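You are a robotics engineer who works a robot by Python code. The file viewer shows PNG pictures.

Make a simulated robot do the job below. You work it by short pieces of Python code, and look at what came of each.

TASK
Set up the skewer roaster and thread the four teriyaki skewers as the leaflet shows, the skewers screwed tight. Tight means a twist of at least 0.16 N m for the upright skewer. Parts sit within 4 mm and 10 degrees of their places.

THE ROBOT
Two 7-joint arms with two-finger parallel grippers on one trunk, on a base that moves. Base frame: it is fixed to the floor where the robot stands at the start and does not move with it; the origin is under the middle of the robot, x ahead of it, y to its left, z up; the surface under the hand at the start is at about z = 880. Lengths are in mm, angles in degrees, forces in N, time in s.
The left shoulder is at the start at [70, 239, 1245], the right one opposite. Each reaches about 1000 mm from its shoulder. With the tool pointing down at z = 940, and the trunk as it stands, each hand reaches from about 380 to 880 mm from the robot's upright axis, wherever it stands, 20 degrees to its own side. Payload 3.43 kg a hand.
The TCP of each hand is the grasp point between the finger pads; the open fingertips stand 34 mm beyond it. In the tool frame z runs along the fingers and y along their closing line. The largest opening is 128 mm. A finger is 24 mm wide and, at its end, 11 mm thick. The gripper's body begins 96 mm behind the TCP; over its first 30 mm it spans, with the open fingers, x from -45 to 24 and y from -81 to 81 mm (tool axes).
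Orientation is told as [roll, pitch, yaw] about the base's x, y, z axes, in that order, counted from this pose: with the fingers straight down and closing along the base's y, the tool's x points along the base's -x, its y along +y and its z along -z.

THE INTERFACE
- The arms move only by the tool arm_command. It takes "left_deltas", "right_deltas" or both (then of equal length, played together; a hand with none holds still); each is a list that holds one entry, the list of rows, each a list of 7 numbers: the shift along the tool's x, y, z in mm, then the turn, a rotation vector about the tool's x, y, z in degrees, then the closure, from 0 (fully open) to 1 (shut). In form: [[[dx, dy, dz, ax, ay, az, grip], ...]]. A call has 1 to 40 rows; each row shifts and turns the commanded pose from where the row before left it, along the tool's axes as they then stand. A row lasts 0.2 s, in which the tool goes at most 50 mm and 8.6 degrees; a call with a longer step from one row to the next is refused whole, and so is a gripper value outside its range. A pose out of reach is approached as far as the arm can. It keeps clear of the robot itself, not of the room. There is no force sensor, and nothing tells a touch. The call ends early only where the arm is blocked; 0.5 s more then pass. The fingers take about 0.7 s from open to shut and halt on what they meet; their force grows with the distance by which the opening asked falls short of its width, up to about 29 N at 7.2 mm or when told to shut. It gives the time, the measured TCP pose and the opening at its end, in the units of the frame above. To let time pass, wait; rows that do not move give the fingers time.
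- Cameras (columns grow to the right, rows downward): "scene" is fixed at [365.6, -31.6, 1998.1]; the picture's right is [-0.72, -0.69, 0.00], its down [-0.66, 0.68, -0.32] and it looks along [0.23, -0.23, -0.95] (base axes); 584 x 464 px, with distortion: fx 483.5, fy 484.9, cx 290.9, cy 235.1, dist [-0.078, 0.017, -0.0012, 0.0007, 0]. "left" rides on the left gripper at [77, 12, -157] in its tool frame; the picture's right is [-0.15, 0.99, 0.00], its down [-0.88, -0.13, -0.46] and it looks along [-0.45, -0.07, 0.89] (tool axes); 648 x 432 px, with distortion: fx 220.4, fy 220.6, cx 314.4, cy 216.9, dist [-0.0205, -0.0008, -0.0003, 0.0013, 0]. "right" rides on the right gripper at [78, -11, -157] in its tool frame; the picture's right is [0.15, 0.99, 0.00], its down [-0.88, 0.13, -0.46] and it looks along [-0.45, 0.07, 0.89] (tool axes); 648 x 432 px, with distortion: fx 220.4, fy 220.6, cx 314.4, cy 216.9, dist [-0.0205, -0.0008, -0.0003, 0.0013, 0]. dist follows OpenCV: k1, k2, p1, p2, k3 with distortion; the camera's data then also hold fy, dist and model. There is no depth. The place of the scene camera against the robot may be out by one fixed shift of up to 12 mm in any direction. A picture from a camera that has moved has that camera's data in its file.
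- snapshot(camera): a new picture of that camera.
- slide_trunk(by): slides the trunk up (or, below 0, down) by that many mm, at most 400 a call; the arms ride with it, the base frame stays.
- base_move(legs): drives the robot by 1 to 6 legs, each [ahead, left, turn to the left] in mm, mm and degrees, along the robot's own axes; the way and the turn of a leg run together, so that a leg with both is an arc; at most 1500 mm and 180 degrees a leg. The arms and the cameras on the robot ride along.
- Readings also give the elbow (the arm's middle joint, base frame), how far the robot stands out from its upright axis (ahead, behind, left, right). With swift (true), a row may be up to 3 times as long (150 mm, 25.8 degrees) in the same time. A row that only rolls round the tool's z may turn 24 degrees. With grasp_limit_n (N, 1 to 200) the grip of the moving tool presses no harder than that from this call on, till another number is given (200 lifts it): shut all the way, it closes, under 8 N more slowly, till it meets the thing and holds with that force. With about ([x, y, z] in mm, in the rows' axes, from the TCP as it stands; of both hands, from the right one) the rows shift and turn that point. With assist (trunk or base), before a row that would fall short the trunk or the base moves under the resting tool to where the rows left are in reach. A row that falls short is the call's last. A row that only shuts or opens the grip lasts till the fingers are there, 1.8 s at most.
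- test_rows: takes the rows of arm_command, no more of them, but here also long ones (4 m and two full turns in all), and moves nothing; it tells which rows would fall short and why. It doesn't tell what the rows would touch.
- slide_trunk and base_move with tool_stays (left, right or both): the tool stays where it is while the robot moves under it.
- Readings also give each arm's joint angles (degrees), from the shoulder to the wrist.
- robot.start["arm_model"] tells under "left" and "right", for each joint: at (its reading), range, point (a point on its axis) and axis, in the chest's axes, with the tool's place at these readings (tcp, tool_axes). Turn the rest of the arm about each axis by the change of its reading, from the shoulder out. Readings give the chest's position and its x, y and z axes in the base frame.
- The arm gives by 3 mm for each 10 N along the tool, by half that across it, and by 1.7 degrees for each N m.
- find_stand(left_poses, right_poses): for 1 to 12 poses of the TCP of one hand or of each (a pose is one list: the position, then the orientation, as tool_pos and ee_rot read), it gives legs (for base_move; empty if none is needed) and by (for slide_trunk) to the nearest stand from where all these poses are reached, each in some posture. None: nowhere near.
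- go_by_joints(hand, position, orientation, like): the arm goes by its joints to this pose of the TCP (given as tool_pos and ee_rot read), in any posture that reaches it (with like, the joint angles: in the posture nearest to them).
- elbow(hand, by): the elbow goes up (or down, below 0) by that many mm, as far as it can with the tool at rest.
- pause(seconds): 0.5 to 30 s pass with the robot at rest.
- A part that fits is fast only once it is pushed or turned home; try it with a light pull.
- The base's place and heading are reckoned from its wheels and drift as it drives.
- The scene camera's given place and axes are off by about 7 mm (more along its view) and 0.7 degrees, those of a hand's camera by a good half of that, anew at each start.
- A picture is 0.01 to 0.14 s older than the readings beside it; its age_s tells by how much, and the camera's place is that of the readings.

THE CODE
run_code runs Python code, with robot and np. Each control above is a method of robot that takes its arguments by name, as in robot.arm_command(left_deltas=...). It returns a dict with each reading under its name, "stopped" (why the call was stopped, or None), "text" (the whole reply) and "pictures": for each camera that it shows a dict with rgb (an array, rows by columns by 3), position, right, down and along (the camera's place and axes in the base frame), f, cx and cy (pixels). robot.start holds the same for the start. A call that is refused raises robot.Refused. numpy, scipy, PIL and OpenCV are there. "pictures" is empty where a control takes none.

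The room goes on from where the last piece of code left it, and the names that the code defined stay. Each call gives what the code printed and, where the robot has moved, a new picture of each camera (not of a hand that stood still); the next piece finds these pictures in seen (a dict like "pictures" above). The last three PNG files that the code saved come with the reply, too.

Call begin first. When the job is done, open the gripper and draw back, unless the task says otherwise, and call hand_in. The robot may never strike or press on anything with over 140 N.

Request:
begin()

```text
The code runs in /workdir/runs/start0.
time: 0.0
left_tool_pos: [576.2, -31.9, 1211.3]
left_ee_rot: [0.1, 0.1, 0.0]
left_finger_gap: 128.1
left_joint angles: [104.0, 9.9, -77.7, 86.6, -76.8, 105.1, -100.2]
left_elbow: [482.5, 280.0, 1355.5]
right_tool_pos: [410.2, -441.3, 1178.6]
right_ee_rot: [0.1, 0.1, 0.0]
right_finger_gap: 127.9
right_joint angles: [-6.5, 114.5, 18.9, 123.6, -63.5, 85.7, -141.9]
right_elbow: [122.8, -624.1, 1426.9]
trunk travel left (down, up): [-725.0, 215.0]
robot x, y, heading: [-1.0, -0.2, -0.1]
stands out: [621.0, 299.0, 351.0, 714.0]
chest position: [3.1, -2.1, 1245.9]
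chest axes: [[1.0, 0.0, -0.0035], [0.0, 1.0, 0.0018], [0.0035, -0.0018, 1.0]]
at 0 s; pictures: scene, right, left
```

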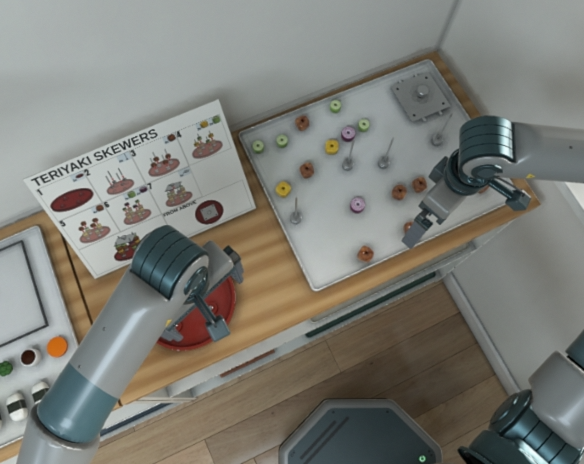

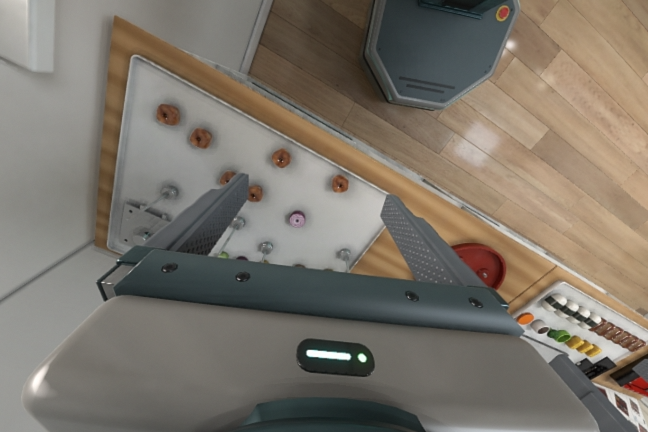

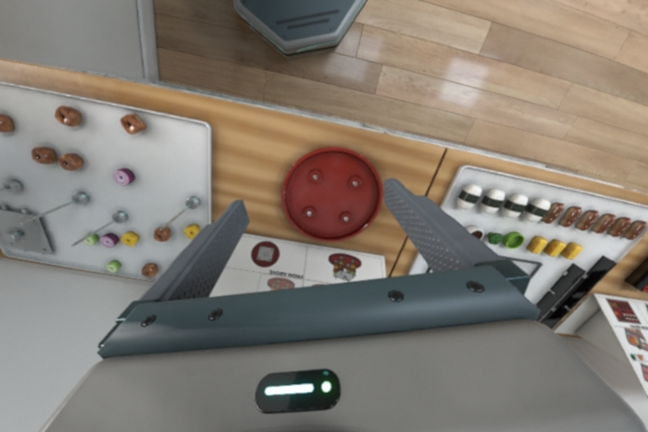

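```python
import cv2, numpy as np, json
from PIL import Image
st=robot.start
print(st.keys())
for k,v in st['pictures'].items():
    print(k,{a:(b if a!='rgb' else b.shape) for a,b in v.items()})
print(st['arm_model'])
def crop(p,x0,y0,x1,y1,s,name):
    im=p['rgb'] if isinstance(p,dict) else p
    c=im[y0:y1,x0:x1]
    c=cv2.resize(c,None,fx=s,fy=s,interpolation=cv2.INTER_CUBIC)
    Image.fromarray(c).save(name)
crop(st['pictures']['scene'],10,85,270,295,5,'a.png')
crop(st['pictures']['scene'],230,40,550,300,4,'b.png')
```

```text
dict_keys(['stopped', 'text', 'time', 'left_tool_pos', 'left_ee_rot', 'left_finger_gap', 'left_joint angles', 'left_elbow', 'right_tool_pos', 'right_ee_rot', 'right_finger_gap', 'right_joint angles', 'right_elbow', 'trunk travel left (down, up)', 'robot x, y, heading', 'stands out', 'chest position', 'chest axes', 'pictures', 'arm_model'])
scene {'position': array([ 365.6,  -31.6, 1998.1]), 'right': array([-0.7192, -0.6949,  0.    ]), 'down': array([-0.6572,  0.6802, -0.3245]), 'along': array([ 0.2255, -0.2334, -0.9459]), 'f': 483.5, 'cx': 290.9, 'cy': 235.1, 'fy': 484.9, 'dist': array([-0.078 ,  0.017 , -0.0012,  0.0007,  0.    ]), 'model': 'radial', 'age_s': 0.079, 'rgb': (464, 584, 3)}
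right {'position': array([ 332.9, -455.3, 1336.3]), 'right': array([-1.465e-01,  9.892e-01,  8.000e-04]), 'down': array([0.8811, 0.1301, 0.4546]), 'along': array([ 0.4495,  0.0674, -0.8907]), 'f': 220.4, 'cx': 314.4, 'cy': 216.9, 'fy': 220.6, 'dist': array([-0.0205, -0.0008, -0.0003,  0.0013,  0.    ]), 'model': 'radial', 'age_s': 0.017, 'rgb': (432, 648, 3)}
left {'position': array([ 498.8,  -21.1, 1368.3]), 'right': array([0.1462, 0.9893, 0.0012]), 'down': array([ 0.8808, -0.1307,  0.4551]), 'along': array([ 0.4503, -0.0654, -0.8904]), 'f': 220.4, 'cx': 314.4, 'cy': 216.9, 'fy': 220.6, 'dist': array([-0.0205, -0.0008, -0.0003,  0.0013,  0.    ]), 'model': 'radial', 'age_s': 0.033, 'rgb': (432, 648, 3)}
{'left': {'at': [103.95, 9.94, -77.67, 86.56, -76.84, 105.1, -100.16], 'range': [[-66.0, 170.0], [-23.0, 147.0], [-147.0, 147.0], [2.0, 144.0], [-164.0, 164.0], [-115.0, 115.0], [-172.0, 172.0]], 'point': [[65.7, 165.6, 0.3], [65.7, 241.7, 0.1], [188.4, 264.0, 31.1], [478.5, 284.5, 111.3], [527.5, 189.7, 147.1], [566.1, -27.7, 207.5], [566.4, -27.8, 152.5]], 'axis': [[0.0, -1.0, 0.0018], [-0.2445, 0.0018, 0.9697], [-0.9551, -0.1731, -0.2405], [0.2746, -0.212, -0.9379], [-0.1684, 0.9497, -0.264], [0.9844, 0.1761, 0.0056], [-0.0062, 0.0025, 1.0]], 'slides': [False, False, False, False, False, False, False], 'tcp': [567.5, -28.3, -28.5], 'tool_axes': [[-1.0, 0.0002, -0.0062], [0.0003, 1.0, -0.0025], [0.0062, -0.0025, -1.0]]}, 'right': {'at': [-6.48, 114.55, 18.94, 123.55, -63.48, 85.74, -141.91], 'range': [[-66.0, 170.0], [-23.0, 147.0], [-147.0, 147.0], [2.0, 144.0], [-164.0, 164.0], [-115.0, 115.0], [-172.0, 172.0]], 'point': [[65.7, -161.0, 0.9], [65.7, -237.2, 1.0], [71.5, -354.0, 54.3], [116.9, -622.1, 184.8], [220.3, -578.2, 191.9], [400.0, -437.4, 175.6], [400.4, -437.5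, 120.6]], 'axis': [[0.0, -1.0, 0.0018], [-0.994, 0.0002, 0.1094], [0.0455, -0.9089, 0.4146], [-0.2285, 0.3946, 0.89], [0.7853, 0.615, -0.071], [-0.6168, 0.7871, -0.0056], [0.0061, -0.0024, -1.0]], 'slides': [False, False, False, False, False, False, False], 'tcp': [401.5, -438.0, -60.4], 'tool_axes': [[-1.0, 0.0001, -0.0061], [0.0001, 1.0, -0.0024], [0.0061, -0.0024, -1.0]]}}
at 0 s; pictures: a.png, b.png
```

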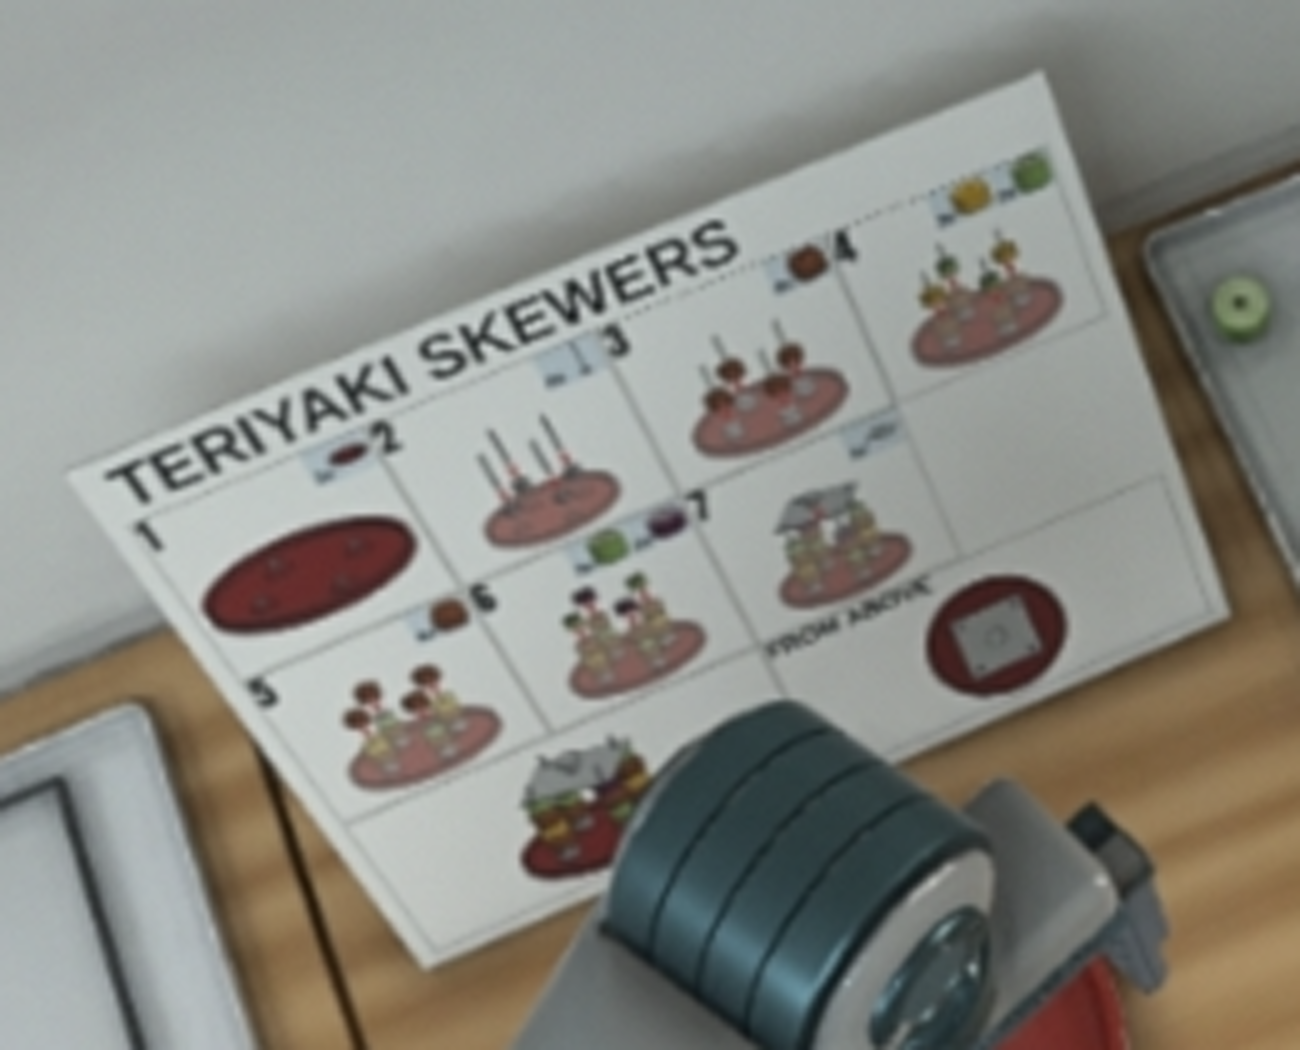

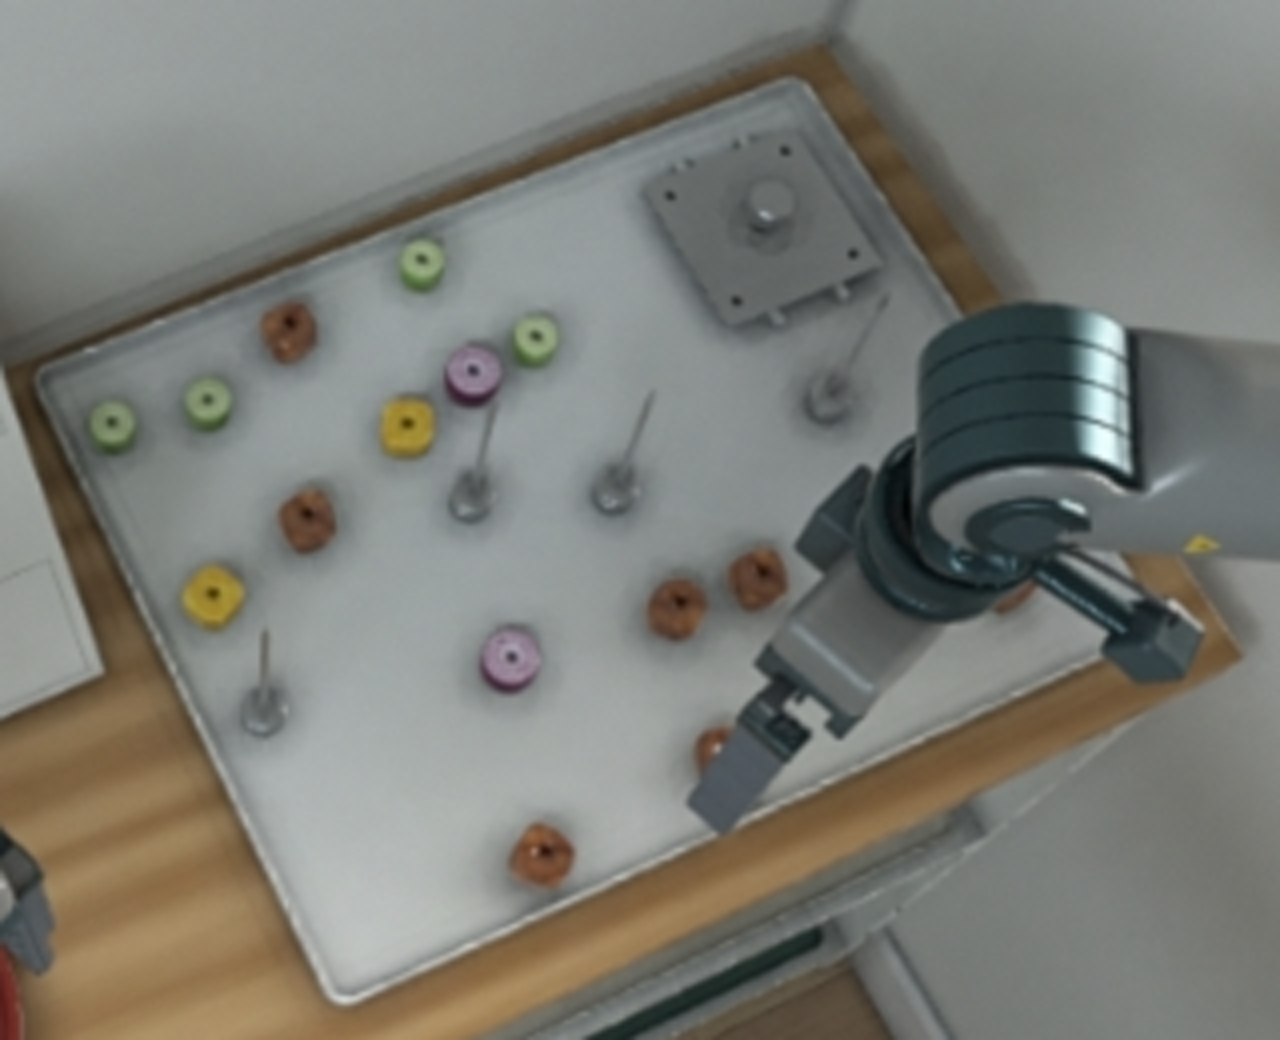

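```python
from scipy.spatial.transform import Rotation as Rot
np.set_printoptions(precision=1,suppress=True,linewidth=150)
def Kof(p): return np.array([[p['f'],0,p['cx']],[0,p['fy'],p['cy']],[0,0,1.]])
def Rc(p):
    M=np.array([p['right'],p['down'],p['along']],float).T
    U,_,Vt=np.linalg.svd(M); return U@Vt
def ray(p,u,v):
    n=cv2.undistortPoints(np.array([[[u,v]]],float),Kof(p),np.array(p['dist'],float))[0,0]
    d=Rc(p)@np.array([n[0],n[1],1.]); return np.array(p['position'],float),d/np.linalg.norm(d)
def bp(p,u,v,z):
    o,d=ray(p,u,v); return o+d*(z-o[2])/d[2]
def proj(p,X):
    X=np.atleast_2d(np.array(X,float))
    Y=(X-np.array(p['position']))@Rc(p)
    uv,_=cv2.projectPoints(Y,np.zeros(3),np.zeros(3),Kof(p),np.array(p['dist'],float))
    return uv[:,0,:]
def tri(obs):
    A=np.zeros((3,3));b=np.zeros(3)
    rs=[ray(*o) for o in obs]
    for o,d in rs:
        P=np.eye(3)-np.outer(d,d);A+=P;b+=P@o
    X=np.linalg.solve(A,b)
    return X,[np.linalg.norm(np.cross(X-o,d)) for o,d in rs]
R0=np.diag([-1.,1,-1])
def Rof(rpy): return Rot.from_euler('xyz',rpy,degrees=True).as_matrix()@R0
def rpyof(R): return Rot.from_matrix(R@R0.T).as_euler('xyz',degrees=True)
S=st['pictures']['scene'];L=st['pictures']['left'];Rr=st['pictures']['right']
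for n,(u,v) in dict(front1=(120,405),front2=(540,205),back2=(437,51),tray1=(239,133),tray2=(430,59),tray3=(315,290),leafBL=(95,278),leafBR=(256,208),dish=(195,310)).items():
    print(n,bp(S,u,v,880))
print('dish L',bp(L,332,193,885))
for n,(u,v) in dict(leafTL=(23,179),leafTR=(219,99)).items():
    for z in (880,950,1000,1050,1100): print(n,bp(S,u,v,z))
print(tri([(S,256,208),(L,200,287)]))
print(tri([(S,209,212),(L,265,254)]))
print(tri([(S,358,204),(L,124,176),(Rr,297,219)]))
print(tri([(S,366,253),(L,134,124),(Rr,340,183)]))
```

```text
front1 [628.6 243.1 880. ]
front2 [ 231.6 -806.3  880. ]
back2 [ 717.4 -997.8  880. ]
tray1 [ 928.8 -416.8  880. ]
tray2 [ 714.3 -961.1  880. ]
tray3 [ 496.5 -248.8  880. ]
leafBL [895.4  98.5 880. ]
leafBR [ 744.3 -298.2  880. ]
dish [665.  -19.3 880. ]
dish L [687.3  -6.9 885. ]
leafTL [1242.8   68.4  880. ]
leafTL [1187.9   62.2  950. ]
leafTL [1148.7   57.7 1000. ]
leafTL [1109.5   53.2 1050. ]
leafTL [1070.2   48.7 1100. ]
leafTR [1045.  -452.4  880. ]
leafTR [1002.5 -426.1  950. ]
leafTR [ 972.1 -407.3 1000. ]
leafTR [ 941.7 -388.5 1050. ]
leafTR [ 911.3 -369.6 1100. ]
(array([ 671.1, -218.3, 1150.4]), [np.float64(23.911801149327378), np.float64(23.91180114932766)])
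(array([ 812.3, -199.6,  911.3]), [np.float64(6.131552650738702), np.float64(6.131552650738861)])
(array([ 568.3, -466.1,  897. ]), [np.float64(10.125610282338245), np.float64(6.578024778844935), np.float64(6.5324082701164805)])
(array([ 470.9, -386.4,  899.2]), [np.float64(8.27941019139583), np.float64(6.747880266306175), np.float64(5.726117539321906)])
at 0 s; pictures: none, as the robot has not moved
```

```python
state={k:v for k,v in st.items()}
grip={'left':0.0,'right':0.0}
def upd(r):
    for k,v in r.items():
        if k not in('pictures',): state[k]=v
    return r
def pose(h): return np.array(state[h+'_tool_pos'],float),Rof(state[h+'_ee_rot'])
def rows_to(p0,Ra,p1,Rb,g,v=40,w=8,n=None):
    rv=Rot.from_matrix(Ra.T@Rb).as_rotvec()
    if n is None: n=max(1,int(np.ceil(max(np.linalg.norm(p1-p0)/v,np.degrees(np.linalg.norm(rv))/w))))
    rows=[];R=Ra.copy();dR=Rot.from_rotvec(rv/n).as_matrix()
    for i in range(n):
        rows.append([*map(float,R.T@((p1-p0)/n)),*map(float,np.degrees(rv/n)),float(g)]);R=R@dR
    return rows
def send(h,rows,**kw):
    r=None
    for i in range(0,len(rows),40):
        r=upd(robot.arm_command(**{h+'_deltas':[rows[i:i+40]]},**kw))
        if r['stopped']: print('STOPPED',r['stopped']);break
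    return r
def rep(h):
    print(h,state[h+'_tool_pos'],state[h+'_ee_rot'],'gap',state[h+'_finger_gap'],'q',state[h+'_joint angles'],'el',state[h+'_elbow'],'t',state['time'])
def plan(h,p=None,rpy=None,g=None,v=40,w=8):
    p0,Ra=pose(h)
    p1=p0 if p is None else np.array(p,float)
    Rb=Ra if rpy is None else (Rof(rpy) if np.ndim(rpy)==1 else rpy)
    return rows_to(p0,Ra,p1,Rb,grip[h] if g is None else g,v,w)
def move(h,p=None,rpy=None,g=None,v=40,w=8,quiet=False,**kw):
    rows=plan(h,p,rpy,g,v,w)
    if g is not None: grip[h]=g
    r=send(h,rows,**kw)
    if not quiet: rep(h)
    return r
def test(h,p=None,rpy=None):
    r=robot.test_rows(**{h+'_deltas':[plan(h,p,rpy)]}); print(r['text'])
def snap(c):
    r=robot.snapshot(camera=c); return r['pictures'][c]
def save(p,name,s=2,rot=False):
    im=p['rgb'] if isinstance(p,dict) else p
    im=cv2.resize(im,None,fx=s,fy=s,interpolation=cv2.INTER_CUBIC)
    if rot: im=im[::-1,::-1]
    Image.fromarray(np.ascontiguousarray(im)).save(name)
test('left',[770,-80,1130],[0,-46,-20.7])
```

```text
every row is in reach
at 0 s; pictures: scene
```

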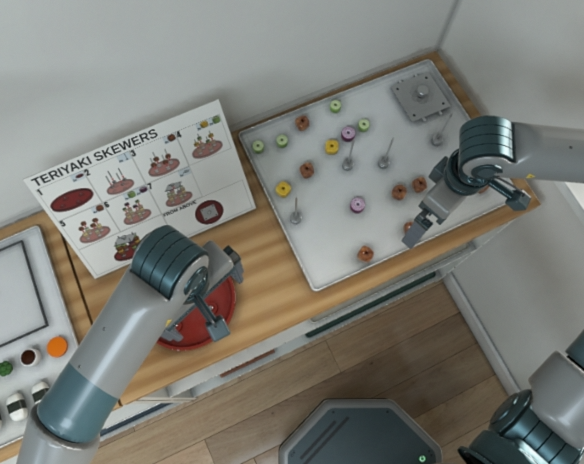

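```python
move('left',[770,-80,1130],[0,-46,-20.7])
P1=snap('left'); save(P1,'a.png',2,True)
```

```text
left [769.6, -79.1, 1130.6] [0.0, -45.9, -20.6] gap 128.1 q [96.2, 12.6, -90.7, 88.3, -124.1, 66.2, -116.3] el [491.4, 298.7, 1289.3] t 2.1
at 2 s; pictures: scene, left, a.png
```

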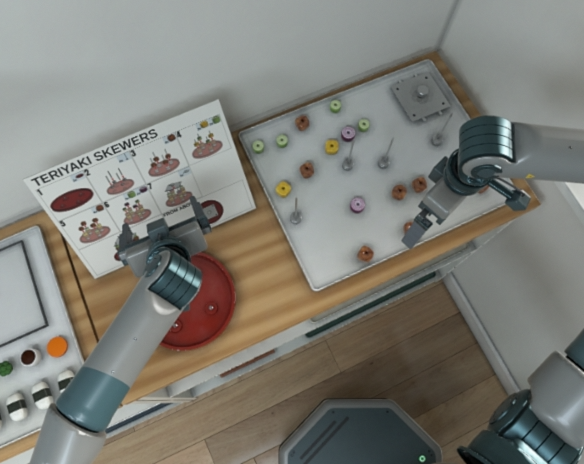

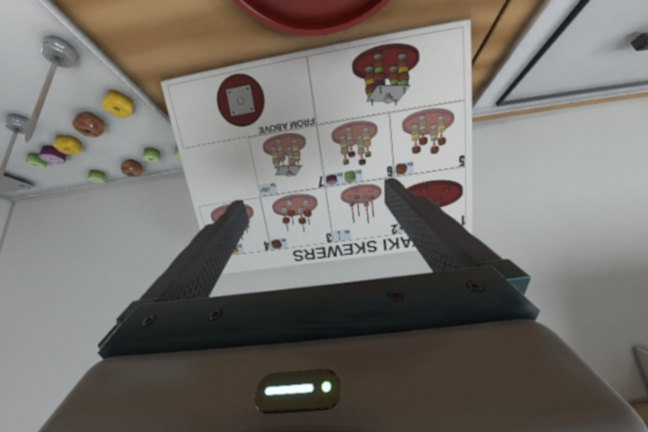

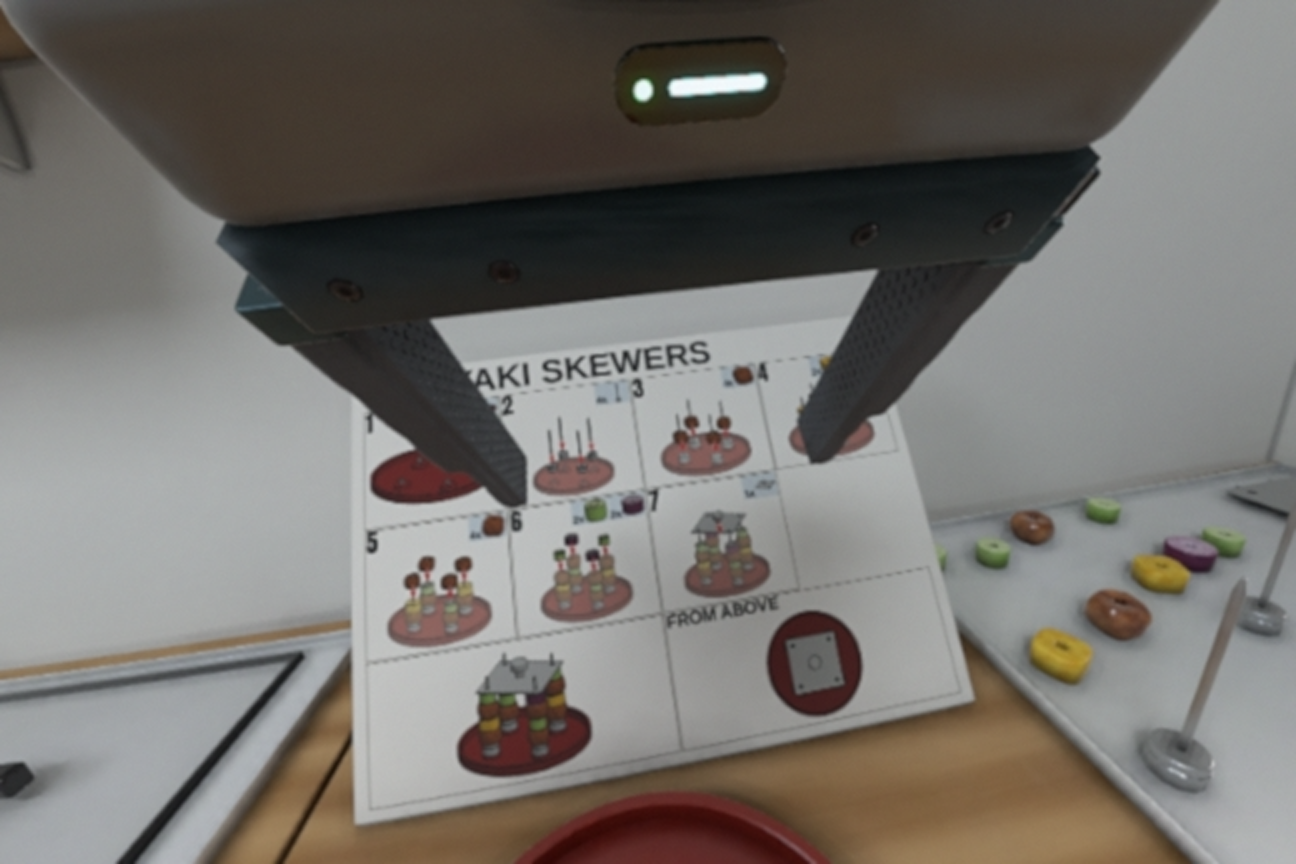

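```python
print(tri([(S,256,208),(P1,161,81)]))
print(tri([(S,95,278),(P1,470,19.5)]))
print(tri([(S,209,212),(P1,240.5,100.5)]))
print(tri([(L,265,254),(P1,240.5,100.5)]))
print('S of title',tri([(S,153,133),(P1,299,254)]))
print('meat3',tri([(S,171,137),(P1,277,244.5)]))
print('meat5',tri([(S,99,208),(P1,401.5,169.5)]))
print(bp(P1,161,81,880),bp(P1,470,19.5,880))
crop(P1,160,20,480,280,4,'a.png')
im=Image.open('a.png').rotate(180);im.save('a.png')
```

```text
(array([ 750.3, -300.9,  868.3]), [np.float64(1.9998146912306196), np.float64(1.9998146912306565)])
(array([882.7, 102.6, 896.6]), [np.float64(7.6319433646933525), np.float64(7.631943364693423)])
(array([ 813.4, -203.6,  906.6]), [np.float64(3.3249368568814797), np.float64(3.3249368568813553)])
(array([ 803.9, -188.8,  927.1]), [np.float64(1.387745552789921), np.float64(1.3877455527898308)])
S of title (array([ 937.6, -200.9, 1129.5]), [np.float64(8.323639456920924), np.float64(8.323639456920993)])
meat3 (array([ 914.1, -226.3, 1111.4]), [np.float64(7.0411126309586525), np.float64(7.0411126309587075)])
meat5 (array([ 937.8,  -16.4, 1036.3]), [np.float64(7.269094271009751), np.float64(7.269094271009749)])
[ 747.5 -290.4  880. ] [892.1 115.  880. ]
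at 2 s; pictures: a.png
```

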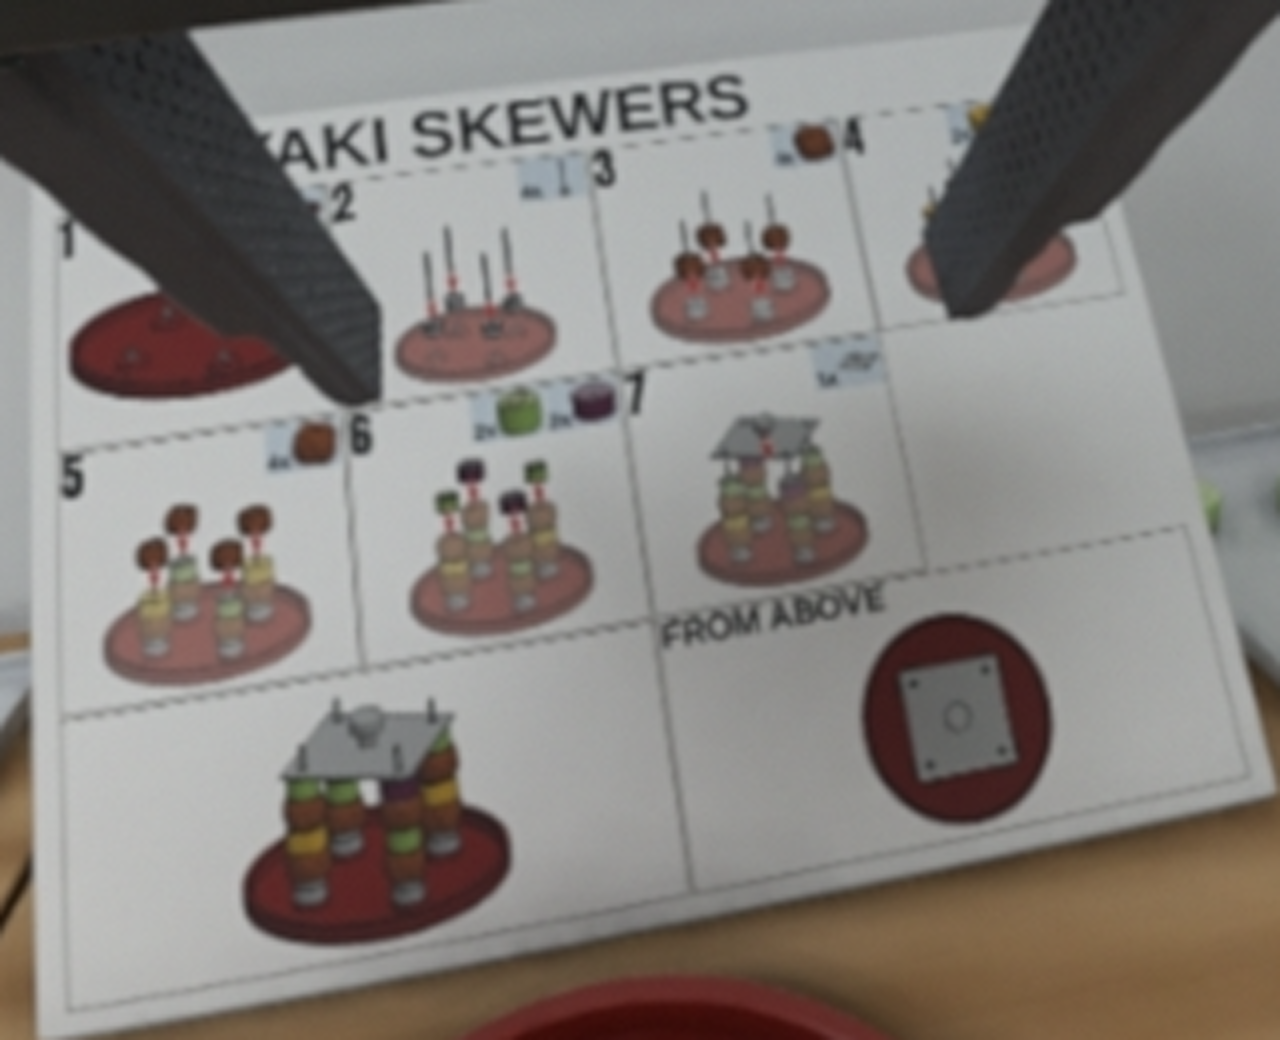

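```python
YAW=-20.7
nv=np.array([np.cos(np.radians(YAW)),np.sin(np.radians(YAW)),0]);uv_=np.array([-nv[1],nv[0],0])
def C(n,u,z): return n*nv+u*uv_+np.array([0,0,z])
test('left',C(850,110,1135),[0,-55,YAW])
move('left',C(850,110,1135),[0,-55,YAW])
Pa=snap('left');crop(Pa,170,30,480,280,4,'a.png');Image.open('a.png').rotate(180).save('a.png')
move('left',C(850,320,1135),[0,-55,YAW])
Pb=snap('left');crop(Pb,170,30,480,280,4,'b.png');Image.open('b.png').rotate(180).save('b.png')
move('left',C(790,290,1035),[0,-50,YAW])
Pc=snap('left');crop(Pc,100,30,480,280,3.5,'c.png');Image.open('c.png').rotate(180).save('c.png')
```

```text
every row is in reach
left [834.2, -197.8, 1134.6] [0.2, -55.1, -21.1] gap 128.1 q [94.0, -4.5, -91.8, 63.9, -132.3, 56.2, -117.4] el [494.2, 174.7, 1272.8] t 4.2
left [903.4, -1.9, 1135.3] [0.2, -54.9, -20.9] gap 128.1 q [93.8, 14.9, -92.0, 68.2, -123.6, 46.5, -132.3] el [490.0, 316.5, 1269.4] t 6.7
left [845.0, -6.7, 1035.6] [-0.5, -50.3, -20.3] gap 128.1 q [87.7, 18.0, -94.7, 80.3, -132.9, 50.4, -120.6] el [488.6, 341.5, 1226.2] t 7.9
at 8 s; pictures: scene, left, a.png, b.png, c.png
```

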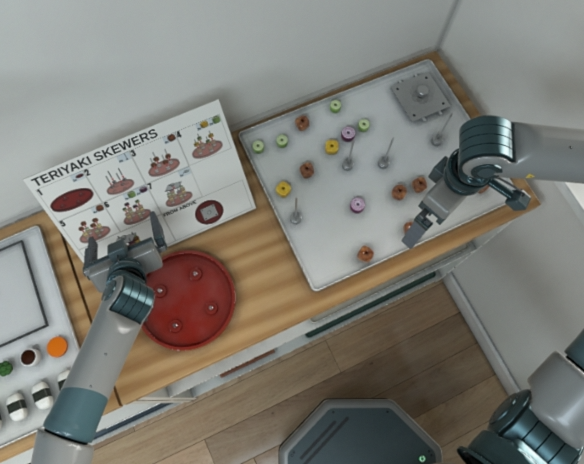

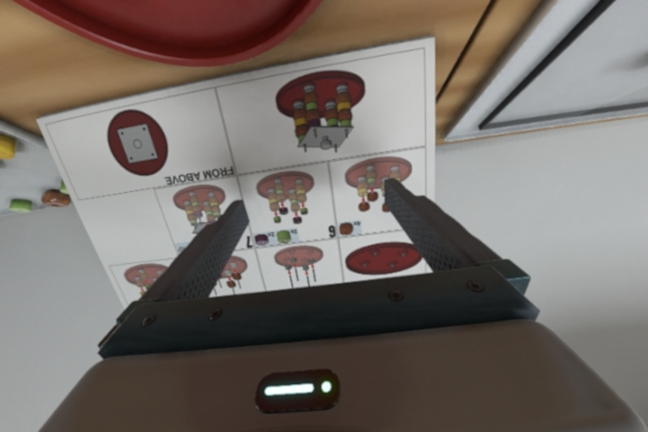

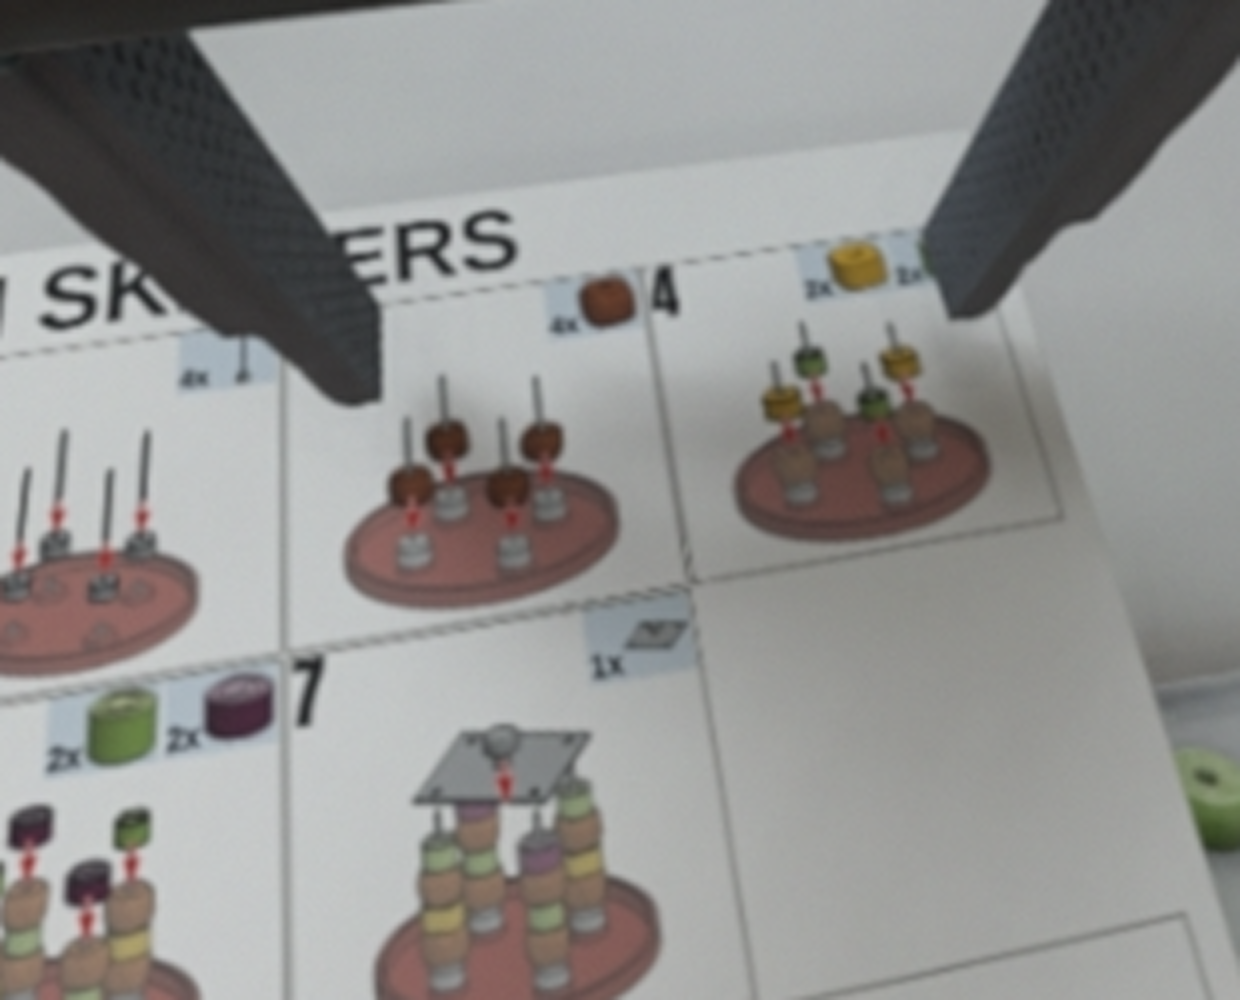

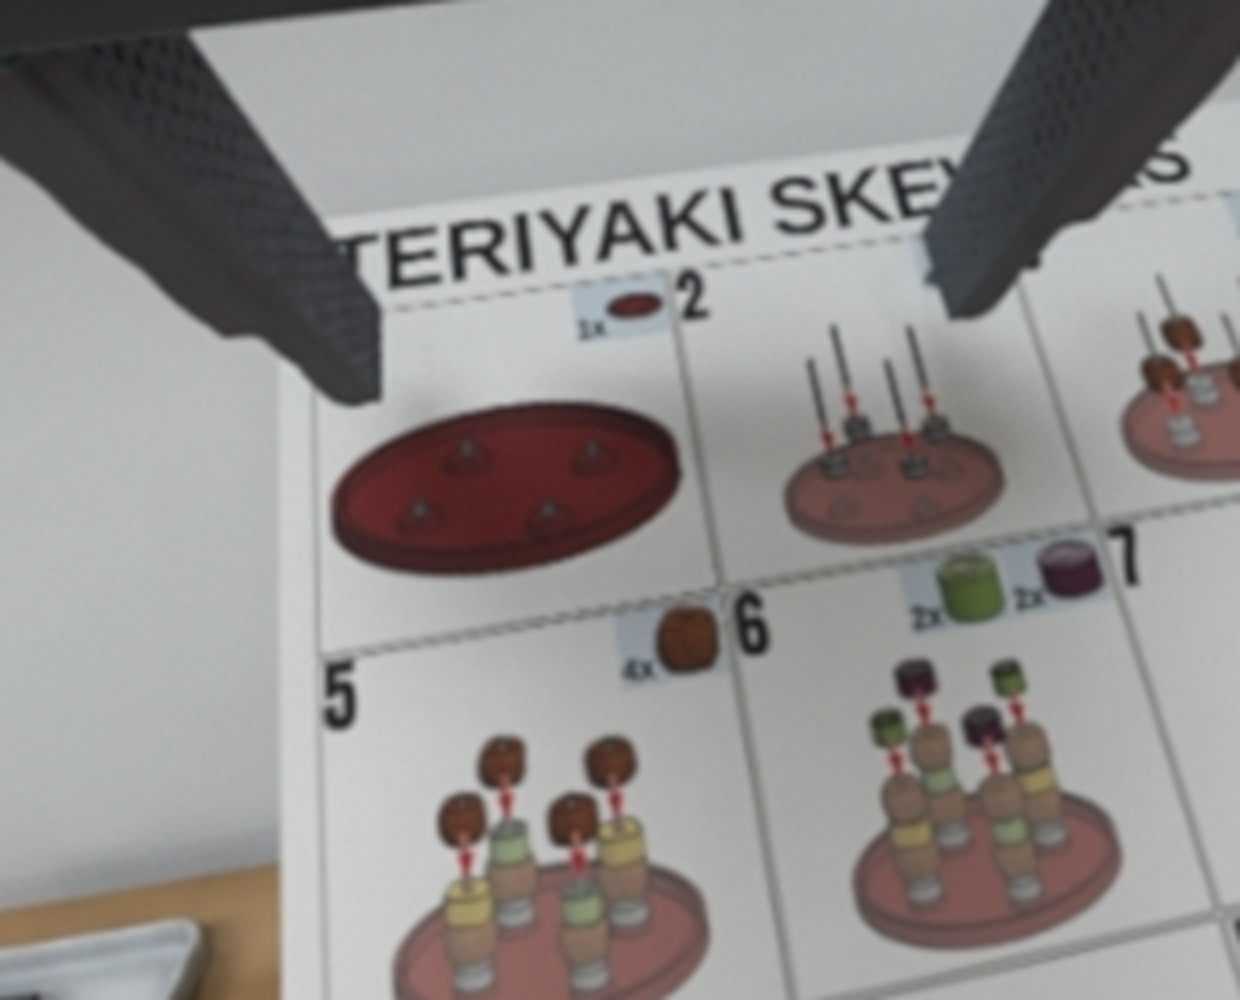

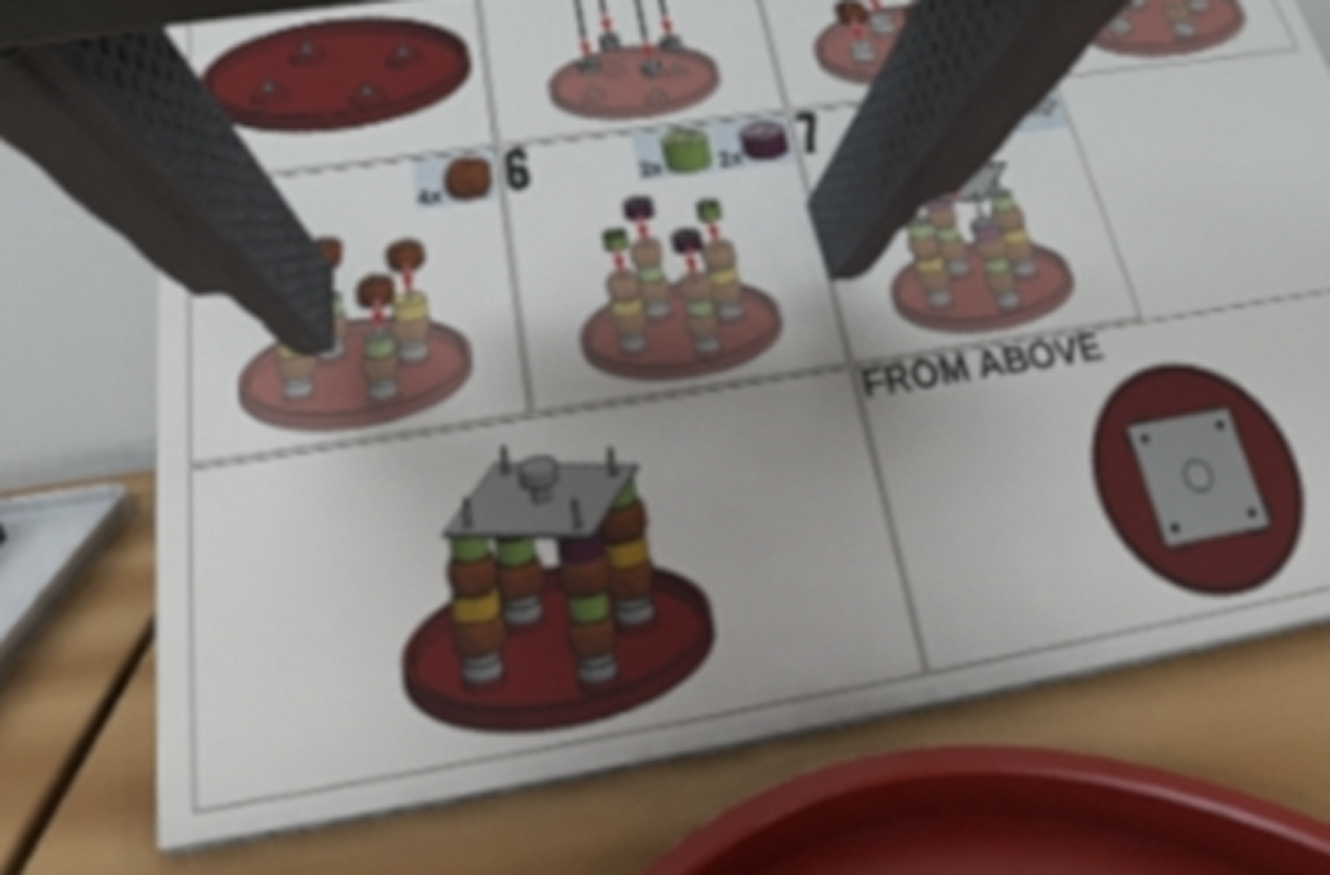

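```python
move('left',C(700,260,1080),[0,-20,YAW])
move('left',C(680,237,990),[0,0,YAW])
D1=snap('left');crop(D1,170,30,480,290,4,'a.png')
```

```text
left [748.1, -5.2, 1081.3] [-0.2, -19.8, -20.7] gap 128.1 q [97.7, 14.2, -92.8, 77.9, -96.5, 76.0, -135.5] el [488.7, 312.2, 1297.5] t 9.3
left [717.8, -16.8, 989.0] [0.3, 0.0, -20.7] gap 128.1 q [91.1, 5.1, -95.0, 61.5, -87.0, 86.1, -144.4] el [497.1, 244.9, 1249.6] t 11.0
at 11 s; pictures: scene, left, a.png
```

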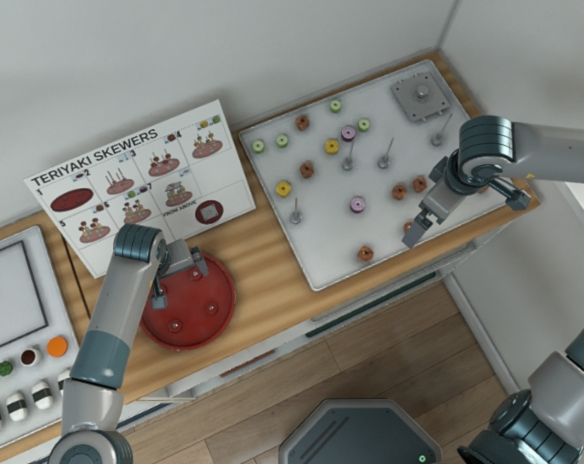

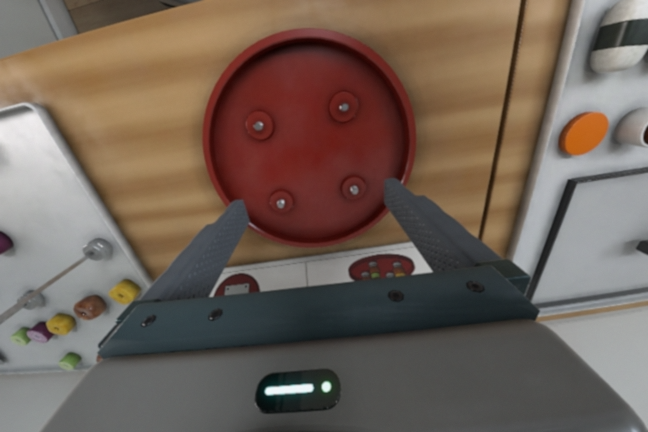

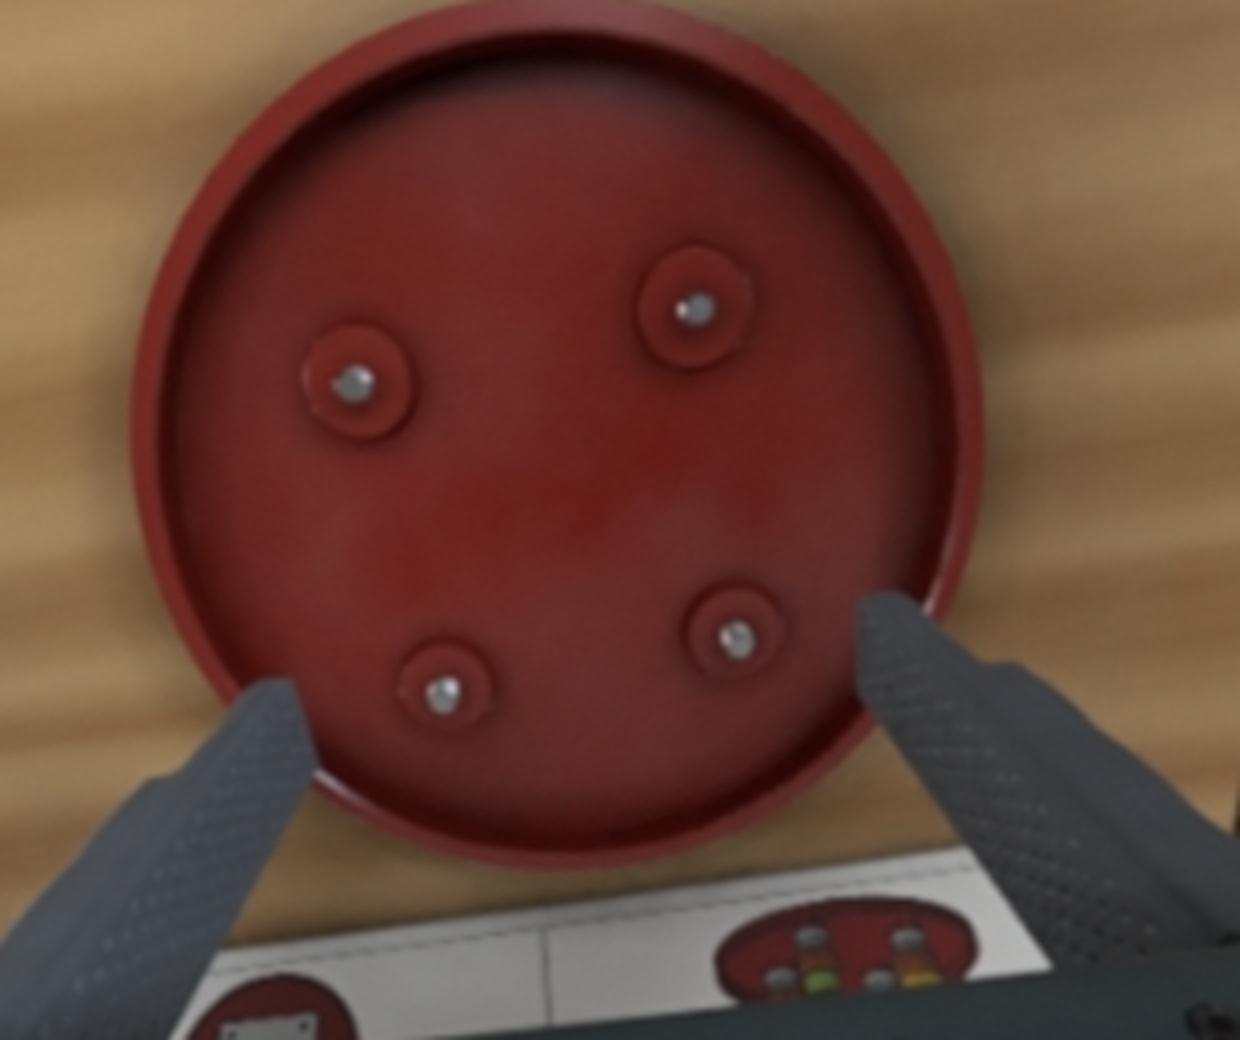

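```python
r=upd(robot.pause(seconds=1.0));rep('left');print(state['chest position'],state['robot x, y, heading'])
r=robot.snapshot(camera='left');print(r['text'])
for u,v in [(258,126),(344.7,107),(354,190),(280.5,204)]:
    print(bp(D1,u,v,900))
move('left',C(690,237,990),[0,-35,YAW])
D2=snap('left');crop(D2,170,0,480,260,4,'a.png')
r=upd(robot.pause(seconds=1.0));rep('left');print(state['chest position'],state['robot x, y, heading'])
```

```text
left [718.0, -17.0, 988.9] [0.3, 0.0, -20.7] gap 128.1 q [91.1, 5.1, -95.0, 61.5, -87.0, 86.0, -144.4] el [497.1, 244.9, 1249.6] t 12.0
[4.6, -1.8, 1241.9] [-1.0, -0.2, -0.1]
taken
[640.  -40.4 900. ]
[668.  46. 900.]
[753.   17.5 900. ]
[725.8 -68.2 900. ]
left [730.2, -26.1, 991.3] [-0.1, -34.9, -20.5] gap 128.1 q [90.1, 17.8, -99.0, 93.9, -122.5, 63.2, -114.3] el [490.7, 342.6, 1239.9] t 13.7
left [730.2, -25.8, 991.3] [-0.4, -35.1, -20.3] gap 128.1 q [90.1, 17.9, -99.0, 94.0, -122.6, 63.1, -114.2] el [489.7, 339.3, 1238.4] t 14.7
[4.3, -1.4, 1241.9] [-1.0, -0.2, -0.1]
at 15 s; pictures: scene, left, a.png
```

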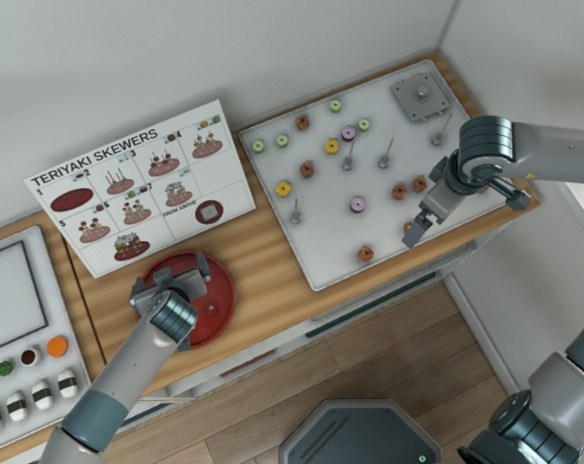

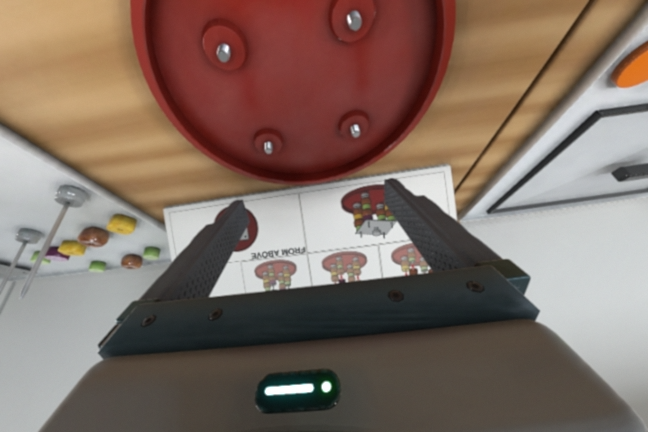

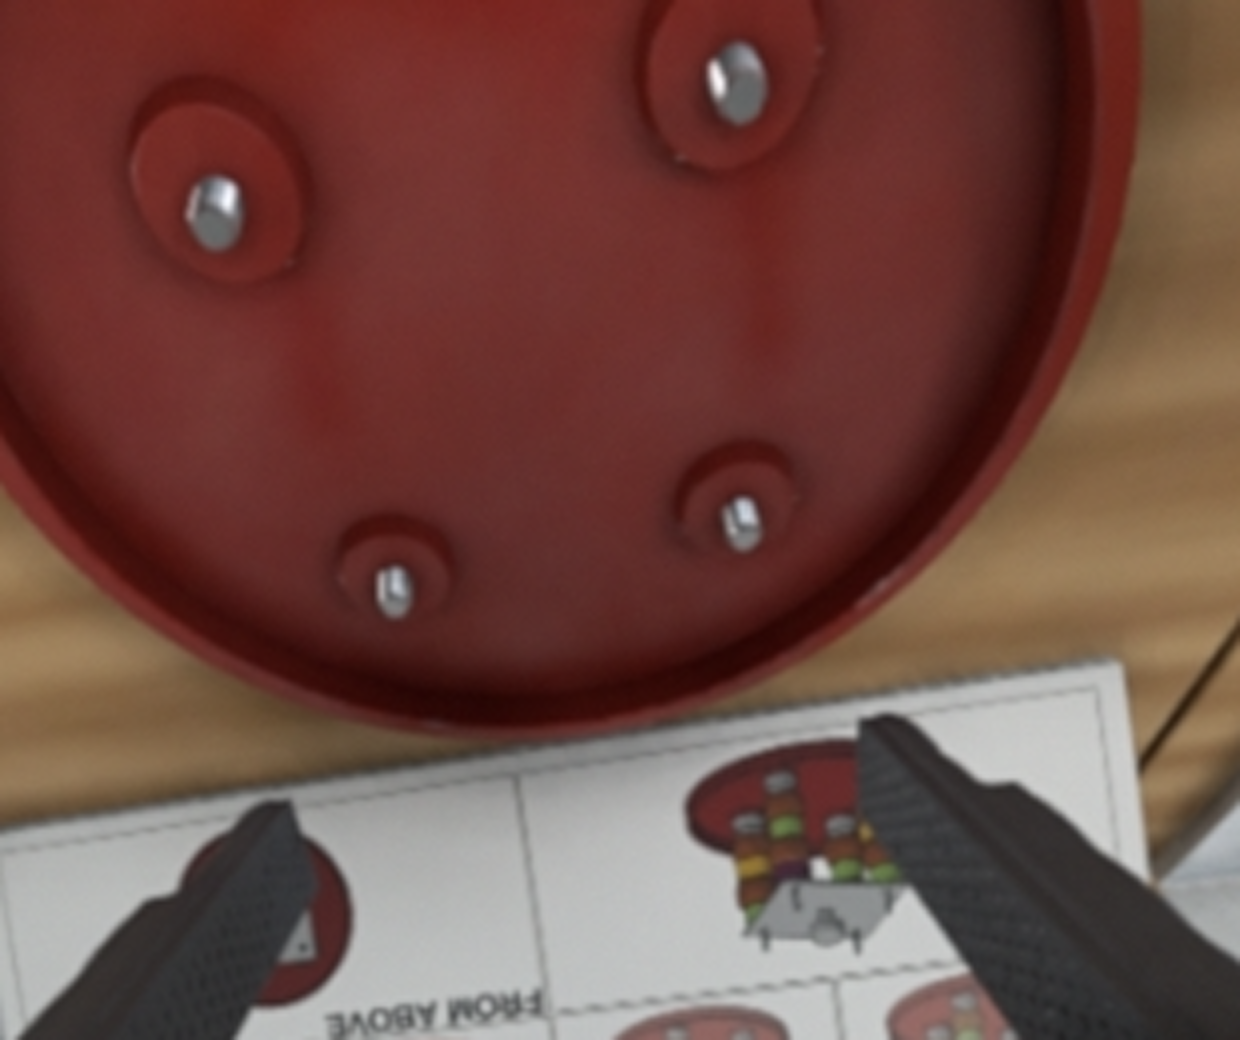

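```python
def toC(X): X=np.array(X);return np.array([X@nv,X@uv_,X[2]])
print('foot',tri([(D1,97,249),(D2,70,195),(P1,58,52)]))
print('tip',tri([(D2,21,293),(P1,27,141)]), tri([(D2,21,293),(P1,27,141),(S,296.5,197.5)]))
for a,b in [((258,126),(224,54)),((344.7,107),(354.7,21.5)),((354,190.3),(355.7,132.5)),((280.5,204.3),(268.7,149))]:
    print('stud',tri([(D1,*a),(D2,*b)]))
sc=dict(leek1=(258,146),leek2=(282,141),leek3=(335,105),leek4=(364,125),on1=(348,133),on2=(358,204),pine1=(283,188),pine2=(332,146),m1=(302,122),m2=(307,170),m3=(366,253),m4=(399,192),m5=(420,184),sk1=(296,218),sk2=(348,164),sk3=(384,163),sk4=(437,140),cap=(420,97))
for k,(u,v) in sc.items(): print(k,toC(bp(S,u,v,900)))
for u,v in [(167,114),(201,138),(281,158),(340,183)]: print('R meat',toC(bp(Rr,u,v,900)))
for u,v in [(322,400),(390,399),(442,449),(280,447)]: print('base',bp(S,u,v,300),bp(S,u,v,400))
move('left',C(600,237,1100),[0,0,YAW])
```

```text
foot (array([ 656.6, -344.3,  888. ]), [np.float64(1.7883093673190023), np.float64(0.3723652034344043), np.float64(1.566368098820995)])
tip (array([ 656.6, -345.7, 1013.8]), [np.float64(0.2683317300653712), np.float64(0.2683317300655203)]) (array([ 655.3, -346.3, 1013.3]), [np.float64(1.2194006367837753), np.float64(1.6201437175168818), np.float64(2.8044865809884545)])
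stud (array([639.9, -41.9, 893.1]), [np.float64(0.25093835458056724), np.float64(0.2509383545803493)])
stud (array([668.5,  46.9, 893.4]), [np.float64(0.23146820471236162), np.float64(0.23146820471235643)])
stud (array([754.5,  18. , 897.8]), [np.float64(0.695170827275443), np.float64(0.6951708272755012)])
stud (array([727.5, -69.6, 896. ]), [np.float64(0.23908345815078666), np.float64(0.23908345815069024)])
leek1 [948.1 -87.8 900. ]
leek2 [ 934.9 -149.7  900. ]
leek3 [ 973.5 -323.1  900. ]
leek4 [ 886.8 -364.   900. ]
on1 [ 883.3 -314.8  900. ]
on2 [ 696.2 -244.8  900. ]
pine1 [813.8 -96.2 900. ]
pine2 [ 866.9 -259.8  900. ]
m1 [ 963.8 -220.9  900. ]
m2 [ 832.8 -171.8  900. ]
m3 [ 577.1 -203.4  900. ]
m4 [ 681.1 -352.5  900. ]
m5 [ 677.6 -411.3  900. ]
sk1 [728.1 -91.2 900. ]
sk2 [ 803.7 -273.2  900. ]
sk3 [ 767.3 -357.5  900. ]
sk4 [ 767.1 -515.8  900. ]
cap [ 899.6 -542.8  900. ]
R meat [ 614. -536.  900.]
R meat [ 624.9 -468.9  900. ]
R meat [ 585.5 -319.8  900. ]
R meat [ 572.5 -191.6  900. ]
base [ 290.1 -103.4  300. ] [294.5 -99.2 400. ]
base [ 126.5 -263.8  300. ] [ 140.6 -250.1  400. ]
base [-102.8 -261.8  300. ] [ -75.2 -248.3  400. ]
base [287.8 100.6 300. ] [292.4  92.8 400. ]
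left [643.7, 9.6, 1096.9] [0.1, 0.1, -20.8] gap 128.1 q [100.9, 14.2, -92.6, 82.9, -79.7, 91.4, -132.2] el [486.8, 313.4, 1321.6] t 16.2
at 16 s; pictures: scene, left
```

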